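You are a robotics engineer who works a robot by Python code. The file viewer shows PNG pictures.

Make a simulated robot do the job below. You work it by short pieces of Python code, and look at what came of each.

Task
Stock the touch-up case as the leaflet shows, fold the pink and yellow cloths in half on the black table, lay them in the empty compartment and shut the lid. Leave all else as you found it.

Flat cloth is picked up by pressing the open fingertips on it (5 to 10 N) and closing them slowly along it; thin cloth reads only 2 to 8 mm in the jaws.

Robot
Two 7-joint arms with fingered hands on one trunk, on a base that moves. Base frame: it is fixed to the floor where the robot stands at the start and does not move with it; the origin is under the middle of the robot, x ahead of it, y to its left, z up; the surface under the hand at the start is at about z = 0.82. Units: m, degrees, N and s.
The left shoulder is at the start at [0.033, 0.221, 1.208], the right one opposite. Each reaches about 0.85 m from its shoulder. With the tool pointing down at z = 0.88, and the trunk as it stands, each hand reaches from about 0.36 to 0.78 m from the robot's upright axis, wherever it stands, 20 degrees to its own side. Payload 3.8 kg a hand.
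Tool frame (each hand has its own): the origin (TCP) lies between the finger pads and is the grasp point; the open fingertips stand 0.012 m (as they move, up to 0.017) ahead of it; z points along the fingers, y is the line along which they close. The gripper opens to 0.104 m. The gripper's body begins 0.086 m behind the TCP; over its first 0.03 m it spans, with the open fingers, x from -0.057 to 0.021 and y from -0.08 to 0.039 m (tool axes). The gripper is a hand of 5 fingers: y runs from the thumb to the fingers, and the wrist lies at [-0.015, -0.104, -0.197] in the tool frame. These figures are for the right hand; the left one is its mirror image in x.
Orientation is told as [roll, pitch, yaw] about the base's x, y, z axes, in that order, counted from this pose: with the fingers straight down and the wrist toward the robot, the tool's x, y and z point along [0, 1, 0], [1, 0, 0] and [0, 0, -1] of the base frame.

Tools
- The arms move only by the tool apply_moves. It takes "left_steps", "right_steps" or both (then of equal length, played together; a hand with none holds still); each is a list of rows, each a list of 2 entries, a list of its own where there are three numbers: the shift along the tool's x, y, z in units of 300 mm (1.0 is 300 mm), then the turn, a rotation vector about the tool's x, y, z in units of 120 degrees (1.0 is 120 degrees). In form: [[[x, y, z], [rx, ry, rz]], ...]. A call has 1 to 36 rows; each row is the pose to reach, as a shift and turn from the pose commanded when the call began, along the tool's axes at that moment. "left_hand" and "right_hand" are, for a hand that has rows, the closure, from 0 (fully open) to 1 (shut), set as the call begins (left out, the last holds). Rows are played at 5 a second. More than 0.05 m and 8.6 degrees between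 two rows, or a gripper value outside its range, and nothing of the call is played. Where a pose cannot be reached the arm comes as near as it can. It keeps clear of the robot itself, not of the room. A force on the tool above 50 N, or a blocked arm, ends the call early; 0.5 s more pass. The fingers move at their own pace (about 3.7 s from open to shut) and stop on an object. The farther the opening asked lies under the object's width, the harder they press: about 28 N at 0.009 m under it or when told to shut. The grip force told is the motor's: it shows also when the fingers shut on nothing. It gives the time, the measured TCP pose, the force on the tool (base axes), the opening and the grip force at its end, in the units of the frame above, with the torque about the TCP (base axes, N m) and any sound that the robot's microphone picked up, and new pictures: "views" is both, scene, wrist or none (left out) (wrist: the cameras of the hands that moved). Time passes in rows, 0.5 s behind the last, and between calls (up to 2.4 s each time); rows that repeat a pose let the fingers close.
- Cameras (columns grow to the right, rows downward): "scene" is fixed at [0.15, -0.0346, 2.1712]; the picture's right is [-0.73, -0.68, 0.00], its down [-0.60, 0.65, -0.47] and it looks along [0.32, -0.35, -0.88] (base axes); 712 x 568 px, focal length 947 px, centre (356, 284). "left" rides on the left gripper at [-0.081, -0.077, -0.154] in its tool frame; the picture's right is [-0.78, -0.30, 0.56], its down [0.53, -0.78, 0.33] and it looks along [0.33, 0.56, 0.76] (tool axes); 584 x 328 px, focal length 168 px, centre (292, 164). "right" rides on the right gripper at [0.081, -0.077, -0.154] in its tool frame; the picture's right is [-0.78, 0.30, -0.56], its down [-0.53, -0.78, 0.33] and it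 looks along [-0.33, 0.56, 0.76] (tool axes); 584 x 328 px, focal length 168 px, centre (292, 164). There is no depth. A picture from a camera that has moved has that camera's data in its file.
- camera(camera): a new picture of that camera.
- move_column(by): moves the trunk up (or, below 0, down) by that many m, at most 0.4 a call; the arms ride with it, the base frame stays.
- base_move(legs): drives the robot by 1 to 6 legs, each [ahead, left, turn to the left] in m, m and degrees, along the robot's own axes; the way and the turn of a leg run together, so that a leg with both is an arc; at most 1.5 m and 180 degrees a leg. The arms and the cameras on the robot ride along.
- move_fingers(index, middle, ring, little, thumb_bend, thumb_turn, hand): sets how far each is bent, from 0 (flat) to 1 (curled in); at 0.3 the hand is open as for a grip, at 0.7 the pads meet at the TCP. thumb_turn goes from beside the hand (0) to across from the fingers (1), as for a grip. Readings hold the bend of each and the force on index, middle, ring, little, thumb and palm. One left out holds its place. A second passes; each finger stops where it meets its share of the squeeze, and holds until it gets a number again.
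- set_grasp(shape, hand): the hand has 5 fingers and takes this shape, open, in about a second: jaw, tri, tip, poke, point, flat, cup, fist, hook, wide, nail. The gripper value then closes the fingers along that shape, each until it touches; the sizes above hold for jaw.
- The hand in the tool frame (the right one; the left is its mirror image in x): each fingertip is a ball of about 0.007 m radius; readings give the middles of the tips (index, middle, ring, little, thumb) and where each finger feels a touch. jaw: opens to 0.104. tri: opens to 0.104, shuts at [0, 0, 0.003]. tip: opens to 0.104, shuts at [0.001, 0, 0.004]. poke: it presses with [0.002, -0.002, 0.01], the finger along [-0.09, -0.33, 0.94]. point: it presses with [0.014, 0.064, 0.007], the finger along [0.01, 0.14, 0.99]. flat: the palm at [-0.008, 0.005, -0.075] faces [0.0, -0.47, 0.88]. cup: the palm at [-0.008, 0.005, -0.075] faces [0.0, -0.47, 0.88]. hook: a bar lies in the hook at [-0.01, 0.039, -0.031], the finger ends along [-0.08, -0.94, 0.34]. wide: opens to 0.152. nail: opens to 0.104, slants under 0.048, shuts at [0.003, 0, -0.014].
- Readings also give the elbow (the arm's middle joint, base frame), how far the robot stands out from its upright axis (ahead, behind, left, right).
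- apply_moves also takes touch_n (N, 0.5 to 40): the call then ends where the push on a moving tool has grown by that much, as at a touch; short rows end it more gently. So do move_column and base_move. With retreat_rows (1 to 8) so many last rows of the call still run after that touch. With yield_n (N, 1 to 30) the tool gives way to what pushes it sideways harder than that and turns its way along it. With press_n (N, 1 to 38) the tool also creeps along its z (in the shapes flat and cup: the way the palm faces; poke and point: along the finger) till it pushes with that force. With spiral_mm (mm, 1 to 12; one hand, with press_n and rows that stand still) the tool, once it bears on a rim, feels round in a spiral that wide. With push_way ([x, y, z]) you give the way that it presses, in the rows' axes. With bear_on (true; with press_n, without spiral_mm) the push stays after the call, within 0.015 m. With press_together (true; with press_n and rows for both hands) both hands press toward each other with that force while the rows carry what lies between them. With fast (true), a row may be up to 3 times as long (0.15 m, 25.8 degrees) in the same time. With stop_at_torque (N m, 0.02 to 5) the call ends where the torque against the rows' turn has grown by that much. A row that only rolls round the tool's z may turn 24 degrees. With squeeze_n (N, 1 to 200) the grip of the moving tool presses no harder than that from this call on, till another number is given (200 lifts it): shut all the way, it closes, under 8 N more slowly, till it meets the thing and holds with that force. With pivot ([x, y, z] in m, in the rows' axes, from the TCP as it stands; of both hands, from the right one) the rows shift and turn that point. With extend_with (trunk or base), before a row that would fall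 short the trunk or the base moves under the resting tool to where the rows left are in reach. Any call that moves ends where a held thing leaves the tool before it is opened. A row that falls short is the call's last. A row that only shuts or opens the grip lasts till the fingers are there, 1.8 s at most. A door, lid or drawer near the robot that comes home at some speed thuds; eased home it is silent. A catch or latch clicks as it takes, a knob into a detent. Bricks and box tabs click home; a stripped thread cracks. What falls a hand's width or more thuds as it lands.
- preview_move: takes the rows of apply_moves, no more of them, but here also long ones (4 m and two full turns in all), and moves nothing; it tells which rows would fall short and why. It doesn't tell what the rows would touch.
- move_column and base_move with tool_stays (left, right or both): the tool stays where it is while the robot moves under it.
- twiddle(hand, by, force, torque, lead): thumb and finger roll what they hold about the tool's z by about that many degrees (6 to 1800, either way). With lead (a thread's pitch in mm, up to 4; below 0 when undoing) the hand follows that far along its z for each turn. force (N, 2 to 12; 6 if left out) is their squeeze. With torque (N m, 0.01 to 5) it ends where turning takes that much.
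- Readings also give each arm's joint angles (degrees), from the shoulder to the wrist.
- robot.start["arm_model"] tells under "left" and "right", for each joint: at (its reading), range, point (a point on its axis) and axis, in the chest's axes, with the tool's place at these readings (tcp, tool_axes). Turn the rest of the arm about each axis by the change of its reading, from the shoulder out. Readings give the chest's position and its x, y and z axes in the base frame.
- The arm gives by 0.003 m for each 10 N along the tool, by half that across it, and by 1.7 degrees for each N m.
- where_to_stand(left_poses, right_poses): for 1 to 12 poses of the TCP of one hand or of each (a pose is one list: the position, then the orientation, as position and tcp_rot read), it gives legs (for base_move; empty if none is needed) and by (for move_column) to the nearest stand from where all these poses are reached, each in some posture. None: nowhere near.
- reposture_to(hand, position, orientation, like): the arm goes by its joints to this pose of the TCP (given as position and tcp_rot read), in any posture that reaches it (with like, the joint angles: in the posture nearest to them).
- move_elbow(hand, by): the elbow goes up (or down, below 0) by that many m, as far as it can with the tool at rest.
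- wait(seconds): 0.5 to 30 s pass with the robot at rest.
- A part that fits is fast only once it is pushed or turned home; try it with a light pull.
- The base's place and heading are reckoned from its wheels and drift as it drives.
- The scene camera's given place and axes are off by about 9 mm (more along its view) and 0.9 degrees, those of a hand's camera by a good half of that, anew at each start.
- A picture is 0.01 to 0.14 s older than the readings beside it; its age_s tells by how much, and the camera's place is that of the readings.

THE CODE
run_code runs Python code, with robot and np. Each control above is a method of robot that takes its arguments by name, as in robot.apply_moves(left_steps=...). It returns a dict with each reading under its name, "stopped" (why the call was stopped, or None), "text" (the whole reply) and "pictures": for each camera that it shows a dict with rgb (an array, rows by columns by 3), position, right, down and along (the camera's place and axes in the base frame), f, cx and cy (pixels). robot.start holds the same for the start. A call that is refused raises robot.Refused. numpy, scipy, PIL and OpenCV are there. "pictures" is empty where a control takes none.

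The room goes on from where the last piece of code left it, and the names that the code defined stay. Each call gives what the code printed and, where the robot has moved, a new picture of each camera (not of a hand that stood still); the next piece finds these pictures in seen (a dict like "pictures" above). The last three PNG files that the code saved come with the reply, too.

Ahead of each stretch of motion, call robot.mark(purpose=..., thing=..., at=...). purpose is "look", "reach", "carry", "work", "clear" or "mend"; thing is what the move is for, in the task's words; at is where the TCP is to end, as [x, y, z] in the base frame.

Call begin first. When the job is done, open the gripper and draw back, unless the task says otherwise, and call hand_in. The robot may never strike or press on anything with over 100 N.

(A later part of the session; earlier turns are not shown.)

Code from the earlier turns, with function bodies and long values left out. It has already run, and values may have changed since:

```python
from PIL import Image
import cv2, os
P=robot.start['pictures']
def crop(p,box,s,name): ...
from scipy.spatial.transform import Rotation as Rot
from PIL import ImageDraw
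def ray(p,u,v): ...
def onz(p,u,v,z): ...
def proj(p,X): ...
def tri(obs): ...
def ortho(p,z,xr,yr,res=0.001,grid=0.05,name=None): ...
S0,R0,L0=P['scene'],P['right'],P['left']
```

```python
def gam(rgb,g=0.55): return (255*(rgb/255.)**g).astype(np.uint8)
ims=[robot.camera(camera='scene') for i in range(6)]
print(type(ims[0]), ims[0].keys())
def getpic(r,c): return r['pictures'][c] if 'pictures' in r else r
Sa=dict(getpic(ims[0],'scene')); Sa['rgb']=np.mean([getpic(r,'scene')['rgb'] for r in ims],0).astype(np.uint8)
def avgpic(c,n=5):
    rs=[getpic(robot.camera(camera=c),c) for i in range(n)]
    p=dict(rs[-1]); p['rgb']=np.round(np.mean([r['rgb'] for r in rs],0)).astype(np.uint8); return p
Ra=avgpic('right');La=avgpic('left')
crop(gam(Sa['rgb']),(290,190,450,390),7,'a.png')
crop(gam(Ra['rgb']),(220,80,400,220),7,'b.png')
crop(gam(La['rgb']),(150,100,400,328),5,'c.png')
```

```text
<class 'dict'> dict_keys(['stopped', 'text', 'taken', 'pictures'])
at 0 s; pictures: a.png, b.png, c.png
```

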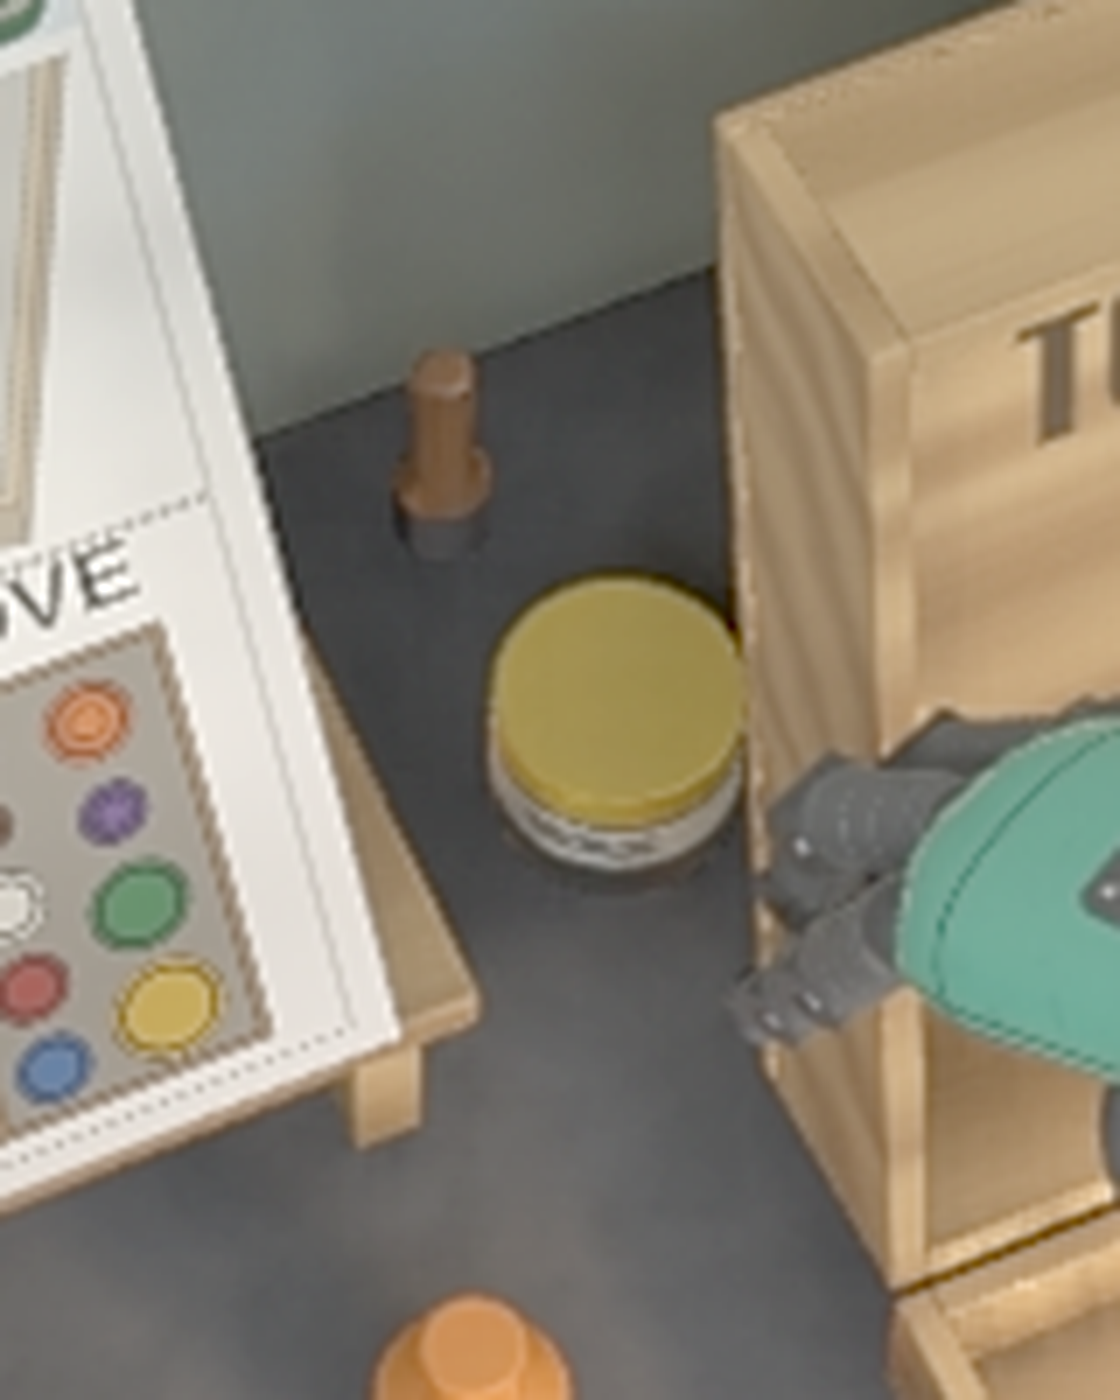

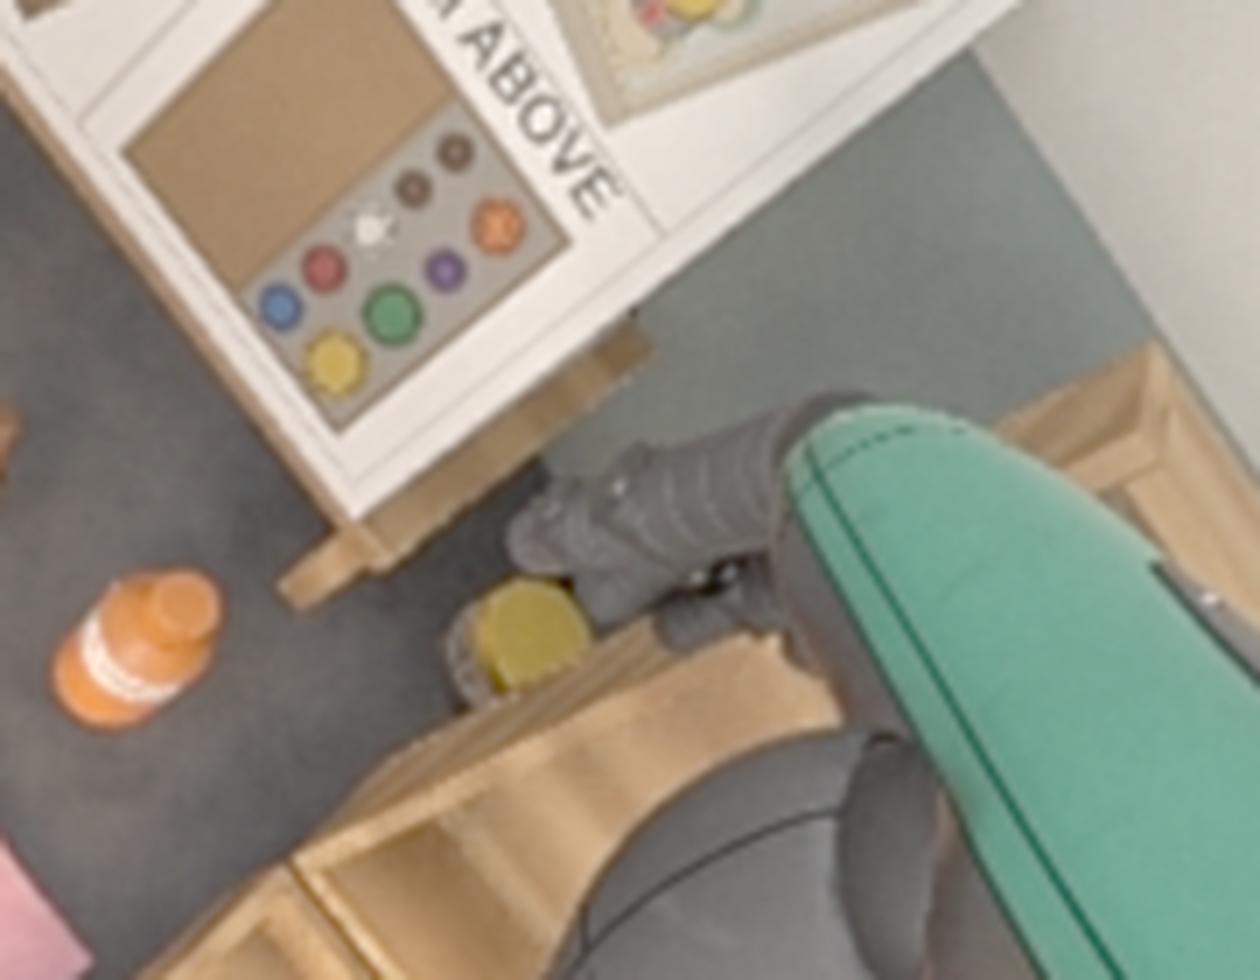

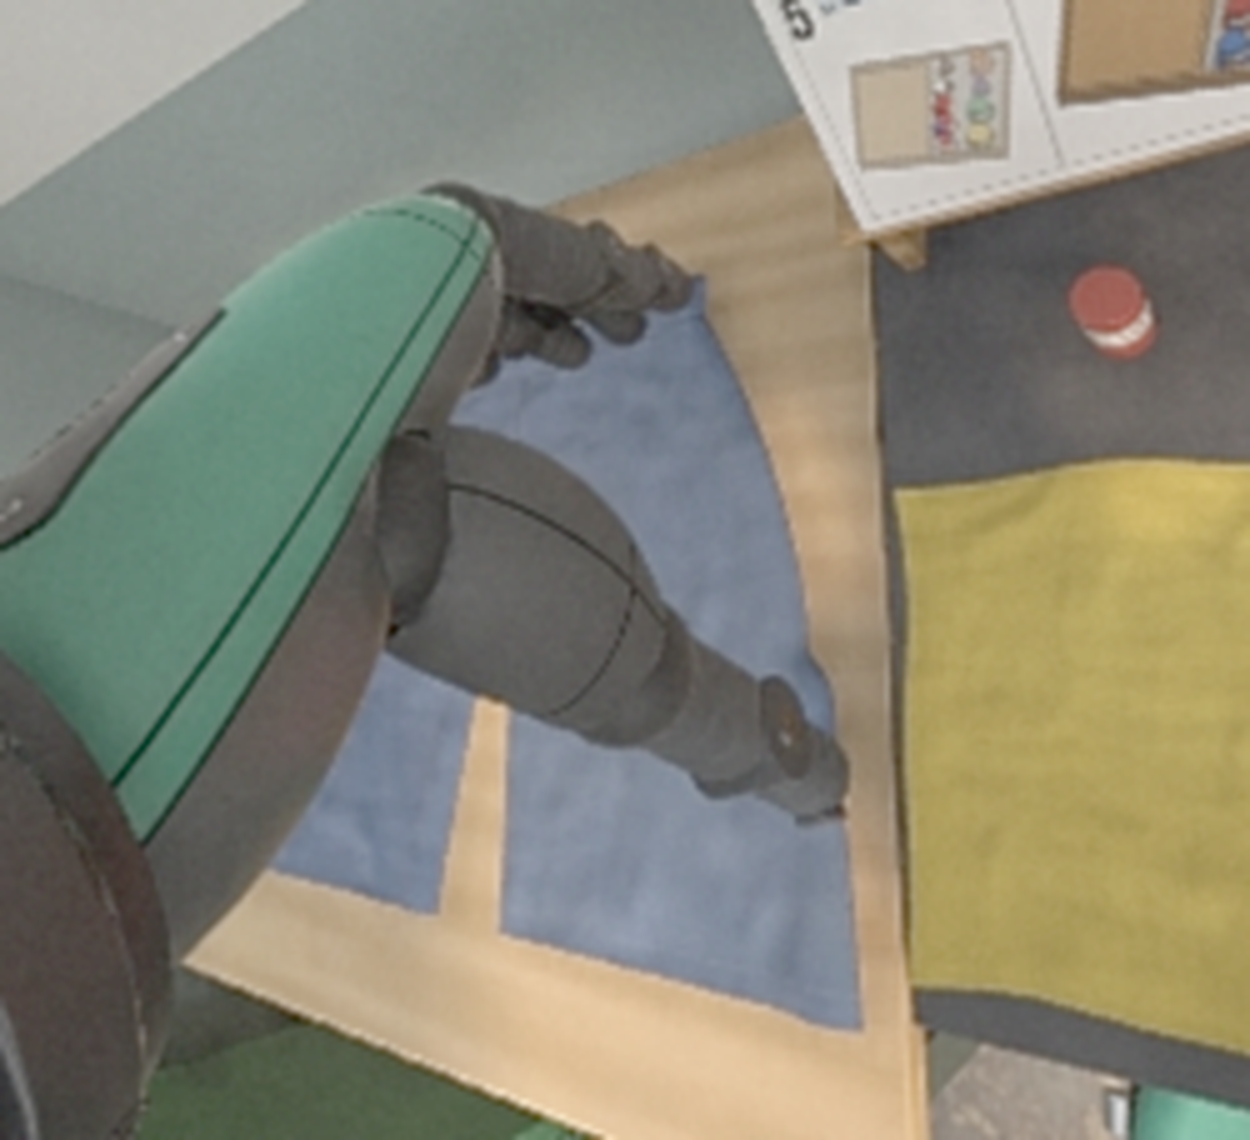

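```python
TH=np.radians(-23.0)
U=np.array([np.cos(TH),np.sin(TH),0]);W=np.array([-np.sin(TH),np.cos(TH),0]);Z=np.array([0,0,1.])
def T(X): X=np.asarray(X);return np.round(np.stack([X@U,X@W,X@Z],-1),4)
def B(u,w,z): return u*U+w*W+z*Z
def show(n,r): print(n,T(r[0]),r[1])
sg=lambda x,y:(S0,290+x/7,190+y/7)
rg=lambda x,y:(R0,220+x/7,80+y/7)
show('lid top back-left',tri([sg(718,120),rg(1152,340)]))
show('hinge left',tri([sg(893,1297),rg(292,862)]))
show('leaflet br',tri([sg(402,1038),rg(352,518)]))
show('shelf br',tri([sg(478,995),rg(385,562)]))
show('leg br',tri([sg(358,1148),rg(277,583)]))
show('leaflet tr',tri([(S0,657/2.2,334/2.2),(R0,1168/3,182/3)]))
show('yellow top',tri([sg(622,690),rg(533,632)]))
show('hinge right',tri([(S0,340+838/3,100+572/3),(R0,1025/3,905/3)]))
show('orange ring',tri([(S0,340+792/3,100+703/3),(R0,948/3,916/3)]))
show('brown ring2',tri([(S0,340+704/3,100+832/3),(R0,865/3,904/3)]))
show('leaflet bl',tri([(S0,245/4,140+1250/4),(L0,968/3,438/3)]))
for n,(x,y) in dict(wall1=(255,440),wall2=(715,265),dauber_base=(440,530)).items():
    print(n,T(onz(*sg(x,y),0.80)))
for n,(x,y) in dict(lid_tbl=(160,322),lid_tfl=(225,420),lid_tbr=(868,54),lid_tfr=(955,146),h_l=(458,272),h_r=(667,195)).items():
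    print(n,[T(onz(S0,340+x/3,100+y/3,z)) for z in (1.10,1.13)])
for n,(x,y) in dict(case_fl=(540,1400),hl=(233,825),hr=(838,572)).items():
    print(n,[T(onz(S0,340+x/3,100+y/3,z)) for z in (0.83,0.84)])
print(T(robot.start['right_position']),T(robot.start['left_position']),T(S0['position']))
```

```text
lid top back-left [ 0.7375 -0.2865  1.1382] [array([-1.2,  0.5]), array([0.7, 0.7])]
hinge left [ 0.6252 -0.2901  0.8199] [array([ 0.2, -0.2]), array([-0.2, -0. ])]
leaflet br [ 0.691  -0.2006  0.8997] [array([-0.6,  1.3]), array([0.8, 0.2])]
shelf br [ 0.6975 -0.2209  0.8906] [array([-0.8,  1.3]), array([0.8, 0.2])]
leg br [ 0.7162 -0.2002  0.7904] [array([-0.4,  1.3]), array([0.7, 0.1])]
leaflet tr [ 0.8429 -0.1995  1.1731] [array([-2.2,  1.5]), array([1.5, 1.1])]
yellow top [ 0.7736 -0.2889  0.8441] [array([-2. ,  1.6]), array([1. , 0.7])]
hinge right [ 0.6161 -0.636   0.8488] [array([-0.9, -1.1]), array([-0.4,  0.8])]
orange ring [ 0.5658 -0.5846  0.8267] [array([-0.2, -0.3]), array([-0.1,  0.2])]
brown ring2 [ 0.5204 -0.5039  0.832 ] [array([-0.1, -0.5]), array([-0.3,  0.2])]
leaflet bl [0.6804 0.2288 0.9269] [array([-0.4,  2.9]), array([ 0.4, -1.3])]
wall1 [ 0.8927 -0.2519  0.8   ]
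wall2 [ 0.8919 -0.3729  0.8   ]
dauber_base [ 0.8521 -0.2822  0.8   ]
lid_tbl [array([ 0.7584, -0.3007,  1.1   ]), array([ 0.7414, -0.2915,  1.13  ])]
lid_tfl [array([ 0.7007, -0.3049,  1.1   ]), array([ 0.6853, -0.2956,  1.13  ])]
lid_tbr [array([ 0.7571, -0.6691,  1.1   ]), array([ 0.7401, -0.6496,  1.13  ])]
lid_tfr [array([ 0.695 , -0.6774,  1.1   ]), array([ 0.6797, -0.6577,  1.13  ])]
h_l [array([ 0.7275, -0.4347,  1.1   ]), array([ 0.7114, -0.4218,  1.13  ])]
h_r [array([ 0.7256, -0.542 ,  1.1   ]), array([ 0.7095, -0.5261,  1.13  ])]
case_fl [array([ 0.3062, -0.2917,  0.83  ]), array([ 0.305 , -0.2893,  0.84  ])]
hl [array([ 0.6218, -0.2877,  0.83  ]), array([ 0.6182, -0.2853,  0.84  ])]
hr [array([ 0.6204, -0.6456,  0.83  ]), array([ 0.6169, -0.6406,  0.84  ])]
[ 0.5382 -0.2574  1.0938] [0.4874 0.165  1.1634] [0.1516 0.0268 2.1712]
at 0 s; pictures: none, as the robot has not moved
```

```python
from scipy.spatial.transform import Slerp
R00=np.array([[0,1,0],[1,0,0],[0,0,-1.]]).T
def Rrpy(r,p,y): return Rot.from_euler('xyz',[r,p,y],degrees=True).as_matrix()@R00
def rpy(R): return Rot.from_matrix(R@R00.T).as_euler('xyz',degrees=True)
def RT(yaw=0,pitch=0,roll=0):
    # table-aligned: roll about hand-ahead axis, pitch (+ = fingers tilt ahead), then yaw relative to the table
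    return Rot.from_euler('xyz',[roll,-pitch,yaw+np.degrees(TH)],degrees=True).as_matrix()@R00
ST={'r':robot.start}
def cur(h):
    r=ST['r']; return np.array(r[h+'_position'],float),Rrpy(*r[h+'_tcp_rot'])
def path(p0,R0_,wps,v=0.04,wv=7.0,blend=0.04,n=None,ease=True):
    # dense path through waypoints with rounded corners, resampled with ease in/out
    Ps=[np.array(p0,float)]+[np.array(w[0],float) for w in wps]; Rs=[R0_]+[w[1] for w in wps]
    seg=[max(np.linalg.norm(Ps[i+1]-Ps[i])/v,np.degrees(Rot.from_matrix(Rs[i].T@Rs[i+1]).magnitude())/wv,1e-3) for i in range(len(wps))]
    s=np.concatenate([[0],np.cumsum(seg)]); sl=Slerp(s,Rot.from_matrix(np.array(Rs))); Ps=np.array(Ps)
    lin=lambda t:np.array([np.interp(t,s,Ps[:,k]) for k in range(3)])
    def pos(t):
        for i in range(1,len(s)-1):
            la=np.linalg.norm(Ps[i]-Ps[i-1]);lb=np.linalg.norm(Ps[i+1]-Ps[i])
            a=seg[i-1]*min(0.5,blend/max(la,1e-6));b=seg[i]*min(0.5,blend/max(lb,1e-6))
            if s[i]-a<t<s[i]+b:
                q=(t-s[i]+a)/(a+b); return (1-q)**2*lin(s[i]-a)+2*q*(1-q)*Ps[i]+q*q*lin(s[i]+b)
        return lin(t)
    L=s[-1]
    if n is None: n=int(np.ceil(L+(2 if ease else 0)))
    n=max(n,1)
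    if ease and n>=3:
        k=np.arange(n)+0.5; sp=np.minimum(1,np.minimum(k+0.3,n-k+0.1)/2.2)
    else: sp=np.ones(n)
    ts=np.clip(np.cumsum(sp)/sp.sum()*L,0,L)
    return [(pos(t),sl(t).as_matrix()) for t in ts]
def rows(p0,R0_,poses):
    return [[(R0_.T@(p-p0)/0.3).tolist(),(np.degrees(Rot.from_matrix(R0_.T@R).as_rotvec())/120).tolist()] for p,R in poses]
def rep(r,hs=('left','right')):
    print('t',r.get('clock'),'stopped:',r.get('stopped'))
    for h in hs:
        print(h,'T',T(r[h+'_position']),'rpy',r[h+'_tcp_rot'],'F',r[h+'_contact_force'],'w',r[h+'_width'],'g',r[h+'_gripper_force'],'elbow',T(r[h+'_elbow']),'q',r[h+'_joint angles'],'ff',r[h+'_finger forces'])
    for l in r['text'].split('\n'):
        if not any(l.startswith(a) for a in ('left_','right_','clock','chest axes','stands','trunk')): print('   ',l)
def prev(h,wps,**k):
    p0,R0_=cur(h); ps=path(p0,R0_,wps,**k); r=robot.preview_move(**{h+'_steps':rows(p0,R0_,ps)}); print(len(ps),'rows:',r['text']); return r
def go(h,wps,v=0.04,wv=7.0,blend=0.04,n=None,ease=True,hold=0,grip=None,quiet=False,**k):
    p0,R0_=cur(h); ps=path(p0,R0_,wps,v,wv,blend,n,ease); ps+= [ps[-1]]*hold
    a={h+'_steps':rows(p0,R0_,ps)}
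    if grip is not None: a[h+'_hand']=grip
    r=robot.apply_moves(**a,**k); ST['r']=r
    if not quiet: rep(r,(h,))
    return r
CAM={'right':dict(p=np.array([0.081,-0.077,-0.154])),'left':dict(p=np.array([-0.081,-0.077,-0.154]))}
for h,pic in (('right',R0),('left',L0)):
    p,R=cur(h); CAM[h]=dict(p=R.T@(pic['position']-p),right=R.T@pic['right'],down=R.T@pic['down'],along=R.T@pic['along'])
    print(h,CAM[h])
def vcam(h,p,R):
    c=CAM[h];return dict(position=p+R@c['p'],right=R@c['right'],down=R@c['down'],along=R@c['along'],f=168.1,cx=292,cy=164)
for (u,w,z,yaw,pit) in [(0.74,-0.36,1.21,-45,0),(0.75,-0.38,1.22,-50,5),(0.76,-0.36,1.21,-40,8)]:
    R=RT(yaw,pit);p=B(u,w,z);c=vcam('right',p,R)
    print('cam',T(c['position']),[proj(c,B(a,b,0.83)).round() for a,b in((0.75,-0.3),(0.87,-0.3),(0.75,-0.62),(0.87,-0.62))])
    prev('right',[(B(0.56,-0.27,1.21),RT(5)),(p,R)])
print(T(onz(L0,1130/3,965/3,0.3)),T(onz(L0,1130/3,965/3,0.15)),T(onz(R0,40/3,860/3,0.3)))
```

```text
right {'p': array([ 0.0802755 , -0.07802028, -0.15388872]), 'right': array([-0.77559829,  0.29589851, -0.55749079]), 'down': array([-0.5347101 , -0.77735245,  0.33128275]), 'along': array([-0.33542573,  0.5550207 ,  0.76118299])}
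left {'p': array([-0.08002591, -0.07646433, -0.15548029]), 'right': array([-0.77679223, -0.29661664,  0.55559187]), 'down': array([ 0.53408951, -0.77778228,  0.33136634]), 'along': array([0.33388031, 0.55406298, 0.76257011])}
cam [ 0.7416 -0.2481  1.3639] [array([192., 225.]), array([181., 182.]), array([287., 192.]), array([277., 162.])]
13 rows: every row is in reach
right fingertips at the last pose, as now bent (base frame): [[0.568, -0.672, 1.208], [0.552, -0.679, 1.207], [0.536, -0.685, 1.211], [0.522, -0.689, 1.23], [0.518, -0.566, 1.209]]
cam [ 0.7529 -0.2586  1.3665] [array([176., 249.]), array([160., 203.]), array([275., 200.]), array([262., 171.])]
13 rows: every row is in reach
right fingertips at the last pose, as now bent (base frame): [[0.564, -0.696, 1.223], [0.548, -0.702, 1.222], [0.532, -0.707, 1.226], [0.517, -0.708, 1.245], [0.525, -0.587, 1.214]]
cam [ 0.736  -0.2351  1.3515] [array([180., 253.]), array([174., 204.]), array([283., 217.]), array([273., 186.])]
12 rows: every row is in reach
right fingertips at the last pose, as now bent (base frame): [[0.59, -0.677, 1.216], [0.576, -0.686, 1.215], [0.56, -0.693, 1.219], [0.545, -0.696, 1.238], [0.532, -0.576, 1.201]]
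[0.0903 0.2736 0.3   ] [0.0375 0.3049 0.15  ] [ 0.0951 -0.0588  0.3   ]
at 0 s; pictures: scene
```

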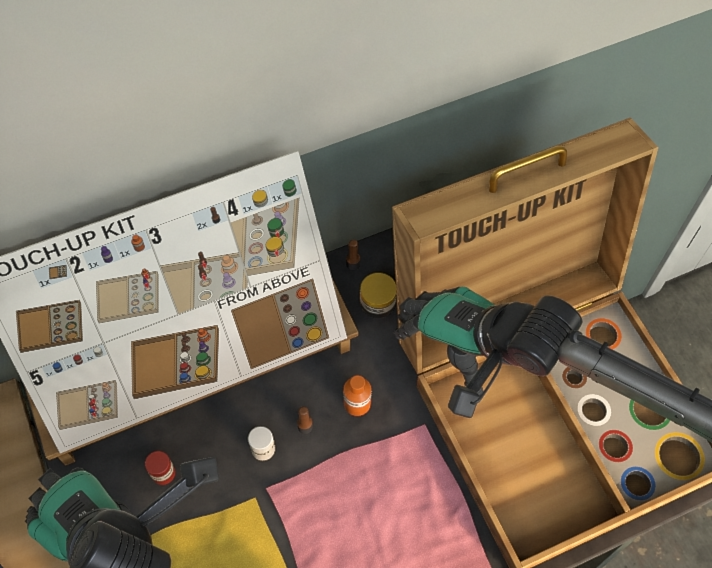

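```python
wps=[(B(0.56,-0.27,1.22),RT(5)),(B(0.77,-0.38,1.225),RT(-50,5))]
r=prev('right',wps)
if 'every row is in reach' in r['text']:
    robot.mark(purpose='look',thing='the missing purple, green and blue items behind the lid',at=wps[-1][0].tolist())
    r=go('right',wps)
    R1=avgpic('right');S1=avgpic('scene')
    crop(gam(R1['rgb'],0.7),(0,0,584,328),3,'a.png')
```

```text
14 rows: every row is in reach
right fingertips at the last pose, as now bent (base frame): [[0.583, -0.704, 1.228], [0.567, -0.71, 1.227], [0.55, -0.715, 1.231], [0.535, -0.716, 1.25], [0.543, -0.594, 1.219]]
t 3.3 stopped: None
right T [ 0.7692 -0.3794  1.2256] rpy [0.0, -5.1, -73.2] F [0.0, -0.2, 0.4] w 0.1038 g 0.0 elbow [ 0.3572 -0.2838  1.3482] q [-41.0, 140.0, 20.5, 36.0, 103.7, -71.7, 55.1] ff [0.0, 0.1, 0.0, 0.1, 0.1, 0.0]
    right joints allow a turn about the tool's z of: [10.0, -60.0]
    robot x, y, heading: [0.0027, 0.0004, -0.1]
    chest position: [-0.0061, -0.0, 1.2103]
at 3 s; pictures: scene, right, a.png
```

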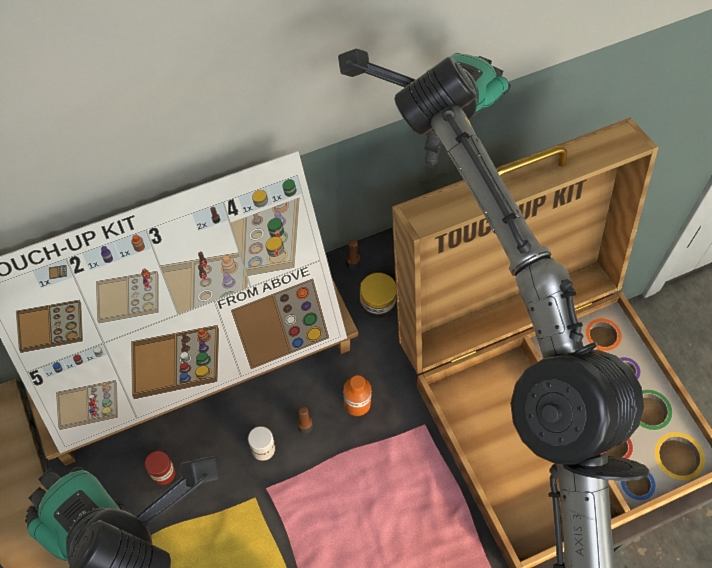

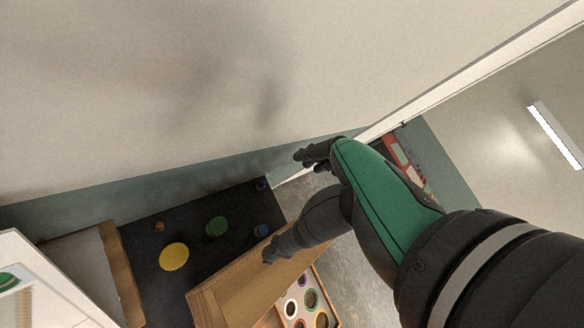

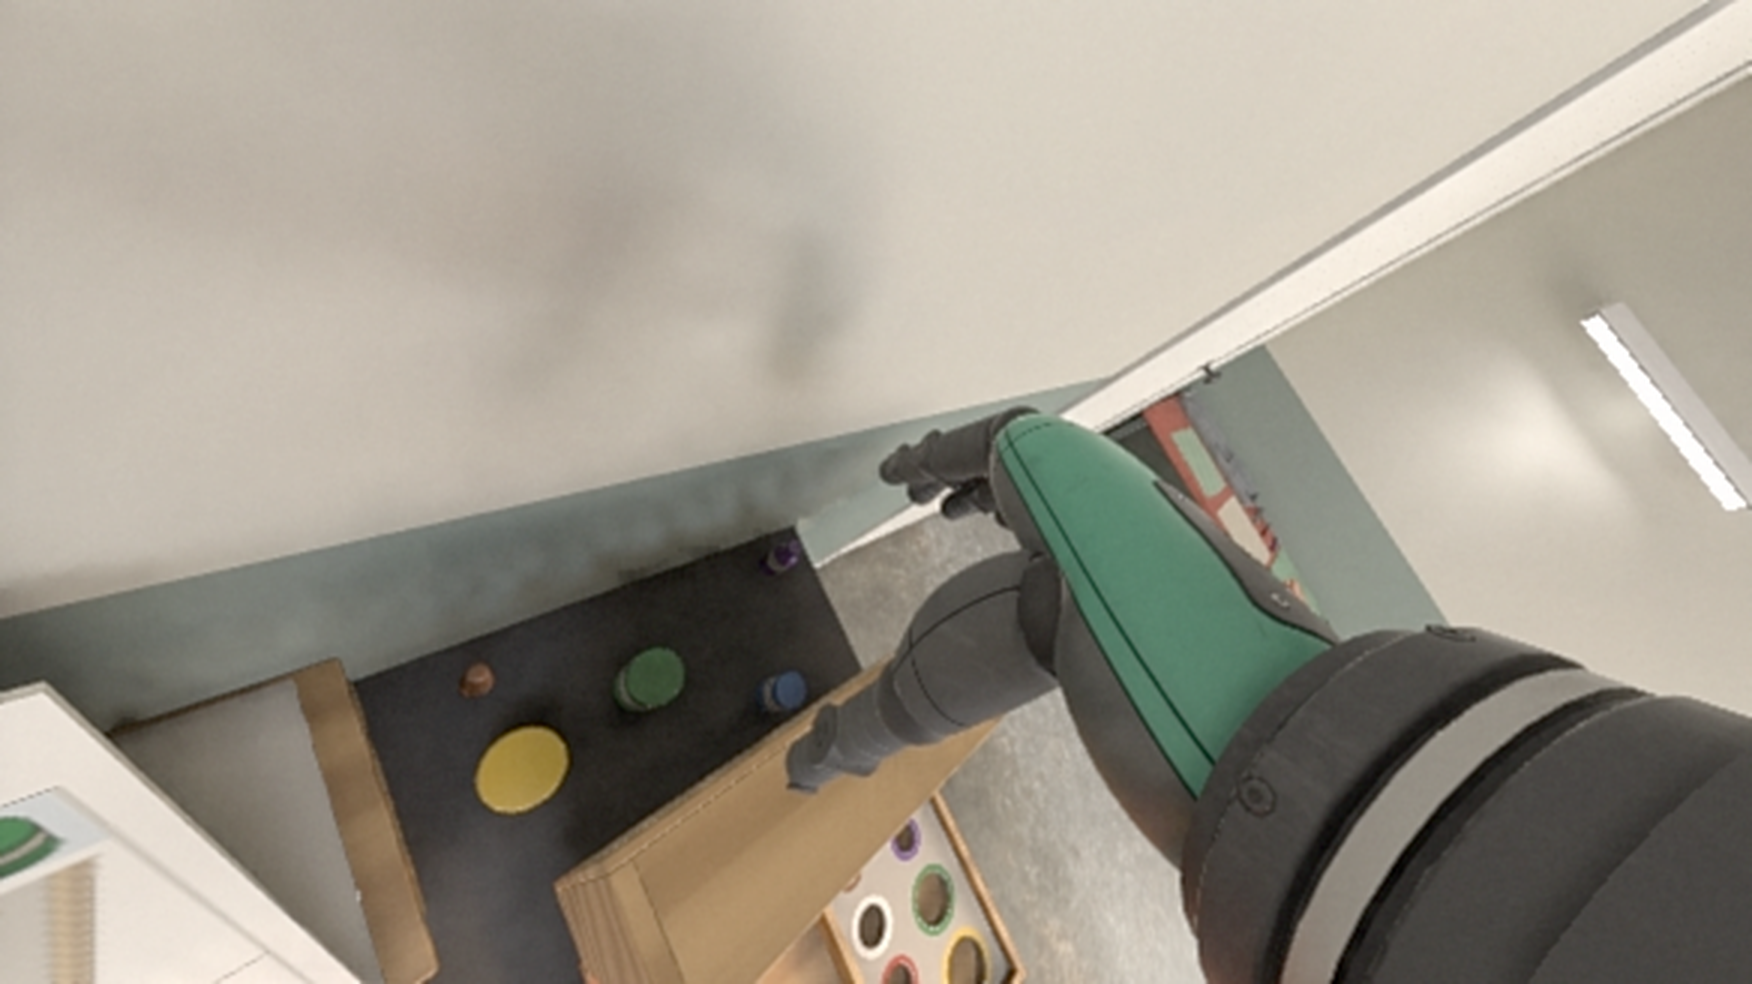

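```python
crop(gam(R1['rgb'],0.55),(130,160,350,328),7,'a.png')
for n,(x,y,z) in dict(yellow=(522,769,0.844),green=(656,676,0.85),blue=(789,690,0.845),purple=(787,549,0.87),dauber=(481,677,0.86),corner=(796,524,0.80),edge2=(862,668,0.80),back2=(357,680,0.8),shelfback=(340,659,0.89),shelffront=(438,970,0.89)).items():
    print(n,T(onz(R1,x/3,y/3,z)))
show('yellow',tri([sg(622,690),rg(533,632),(R1,522/3,769/3)]))
show('dauber',tri([sg(441,375),(R1,481/3,677/3)]))
show('lid tbl',tri([sg(718,120),rg(1152,340),(R1,556/3,880/3)]))
print('wall top of green band')
for x,y in((0,619),(600,488),(1100,379)): print([T(onz(R1,x/3,y/3,z)) for z in (1.0,1.05,1.1,1.15)])
for x,y in((660,342),(1560,22)): print([T(onz(S0,x/2.2,y/2.2,z)) for z in (1.0,1.05,1.1,1.15)])
print('door foot',T(onz(R1,818/3,566/3,0)),T(onz(S0,340+915/3,100+592/3,0)))
print('far cabinet',T(onz(R1,1110/3,435/3,0)))
```

```text
yellow [ 0.7579 -0.2935  0.844 ]
green [ 0.777  -0.4056  0.85  ]
blue [ 0.701  -0.5238  0.845 ]
purple [ 0.8421 -0.5795  0.87  ]
dauber [ 0.8352 -0.2877  0.86  ]
corner [ 0.8797 -0.6538  0.8   ]
edge2 [ 0.6691 -0.6524  0.8   ]
back2 [ 0.8759 -0.2212  0.8   ]
shelfback [ 0.8767 -0.2229  0.89  ]
shelffront [ 0.6766 -0.2234  0.89  ]
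yellow [ 0.7608 -0.2875  0.8623] [array([0.9, 3.1]), array([1.9, 0.8]), array([-2.9,  0.3])]
dauber [ 0.832 -0.28   0.905] [array([ 3.7, -0. ]), array([-3.4,  0.2])]
lid tbl [ 0.7304 -0.2805  1.1436] [array([-3.,  4.]), array([ 1. , -2.3]), array([ 8.1, -6.4])]
wall top of green band
[array([ 0.9121, -0.1462,  1.    ]), array([ 0.8934, -0.1615,  1.05  ]), array([ 0.8747, -0.1767,  1.1   ]), array([ 0.856 , -0.1919,  1.15  ])]
[array([ 0.9141, -0.3756,  1.    ]), array([ 0.8951, -0.36  ,  1.05  ]), array([ 0.8762, -0.3444,  1.1   ]), array([ 0.8572, -0.3288,  1.15  ])]
[array([ 0.9222, -1.3432,  1.    ]), array([ 0.9022, -1.1975,  1.05  ]), array([ 0.8821, -1.0518,  1.1   ]), array([ 0.8621, -0.9061,  1.15  ])]
[array([ 0.9569, -0.2422,  1.    ]), array([ 0.9225, -0.2307,  1.05  ]), array([ 0.8882, -0.2192,  1.1   ]), array([ 0.8538, -0.2077,  1.15  ])]
[array([ 0.9512, -0.9742,  1.    ]), array([ 0.917 , -0.9315,  1.05  ]), array([ 0.8829, -0.8887,  1.1   ]), array([ 0.8488, -0.846 ,  1.15  ])]
door foot [ 0.8731 -1.2142  0.    ] [ 0.8667 -1.1118  0.    ]
far cabinet [ 0.902  -3.8805  0.    ]
at 3 s; pictures: a.png
```

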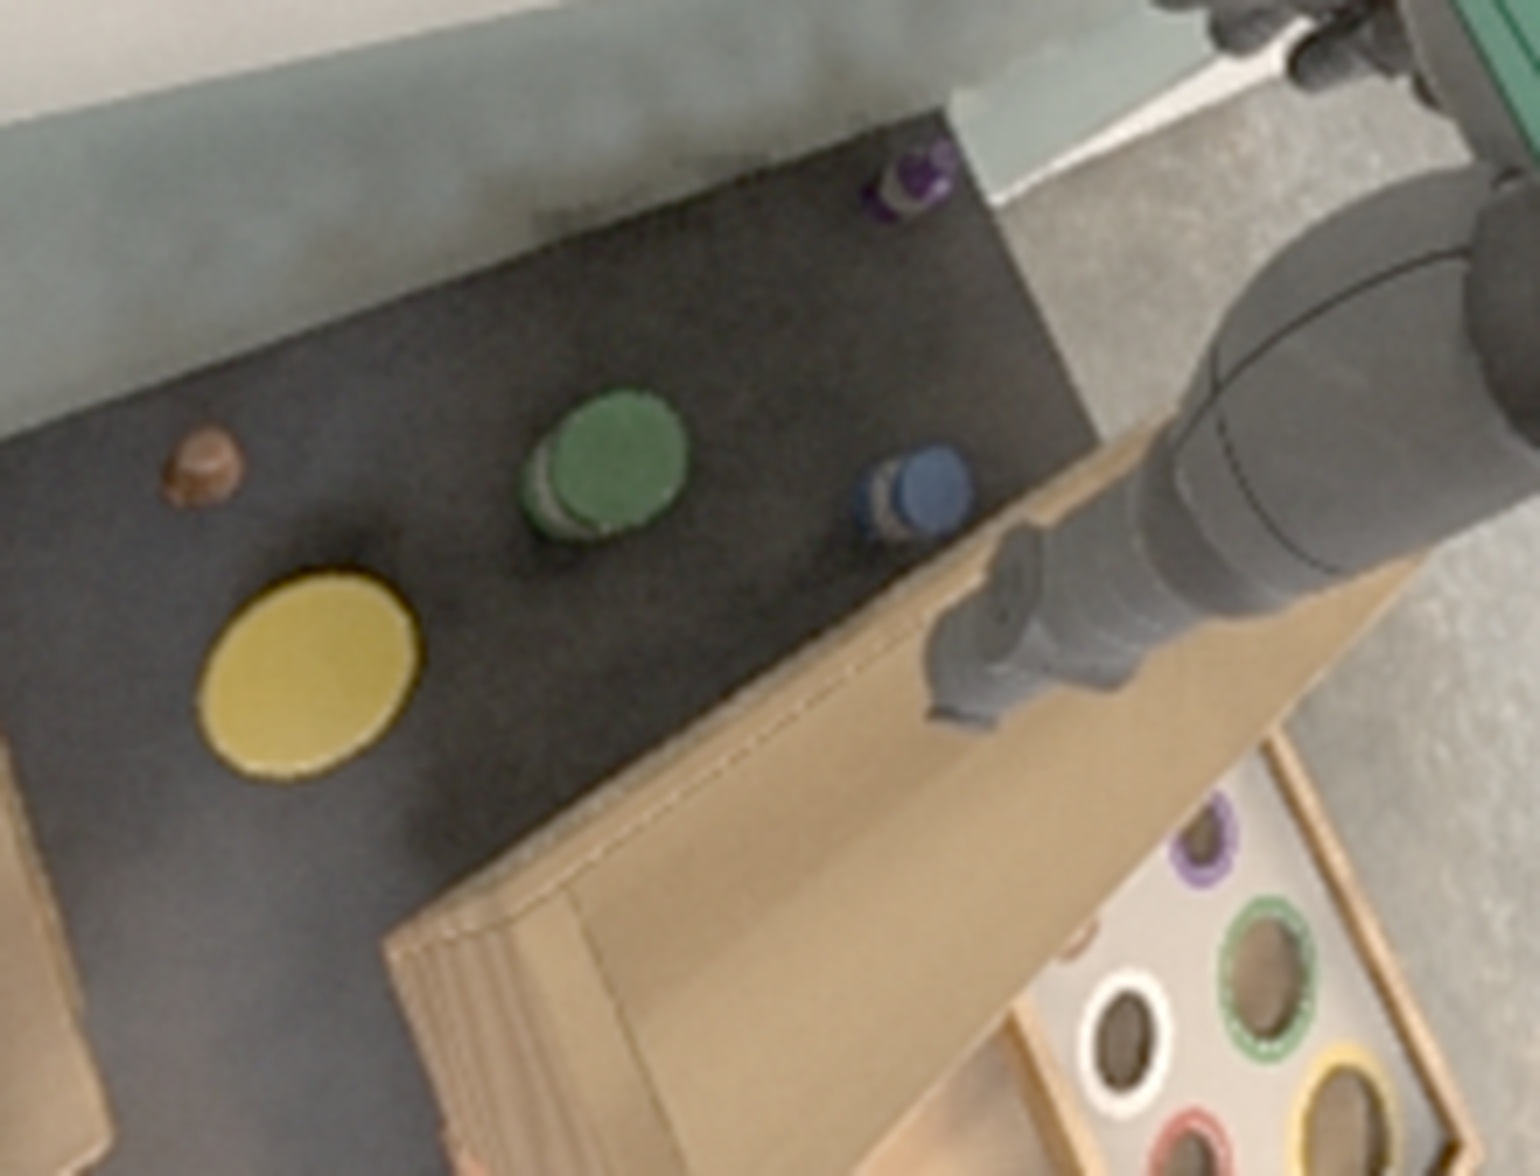

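```python
def zoom(p,box,s,name=None,g=0.8,marks=None,step=10):
    im=Image.fromarray(gam(p['rgb'],g)).crop(box); im=im.resize((int(im.width*s),int(im.height*s)),Image.BICUBIC)
    d=ImageDraw.Draw(im,'RGBA')
    if step:
        for x in range(-(-box[0]//step)*step,box[2],step): d.line([((x-box[0])*s,0),((x-box[0])*s,8)],fill=(0,255,255,255)); d.text(((x-box[0])*s+2,8),str(x),fill=(0,255,255,255))
        for y in range(-(-box[1]//step)*step,box[3],step): d.line([(0,(y-box[1])*s),(8,(y-box[1])*s)],fill=(0,255,255,255)); d.text((10,(y-box[1])*s-4),str(y),fill=(0,255,255,255))
    for m in (marks or []):
        m=np.atleast_2d(m); q=(m-np.array(box[:2]))*s
        if len(q)==1: x,y=q[0]; d.line([(x-6,y),(x+6,y)],fill=(255,0,255,255)); d.line([(x,y-6),(x,y+6)],fill=(255,0,255,255))
        else: d.line([tuple(a) for a in q],fill=(0,255,0,200))
    if name: im.save(name)
    return im
zoom(Sa,(380,105,680,245),5.5,'a.png')
zoom(S1,(400,270,712,568),4.5,'b.png')
zoom(Ra,(240,180,480,328),7,'c.png')
```

```text
at 3 s; pictures: a.png, b.png, c.png
```

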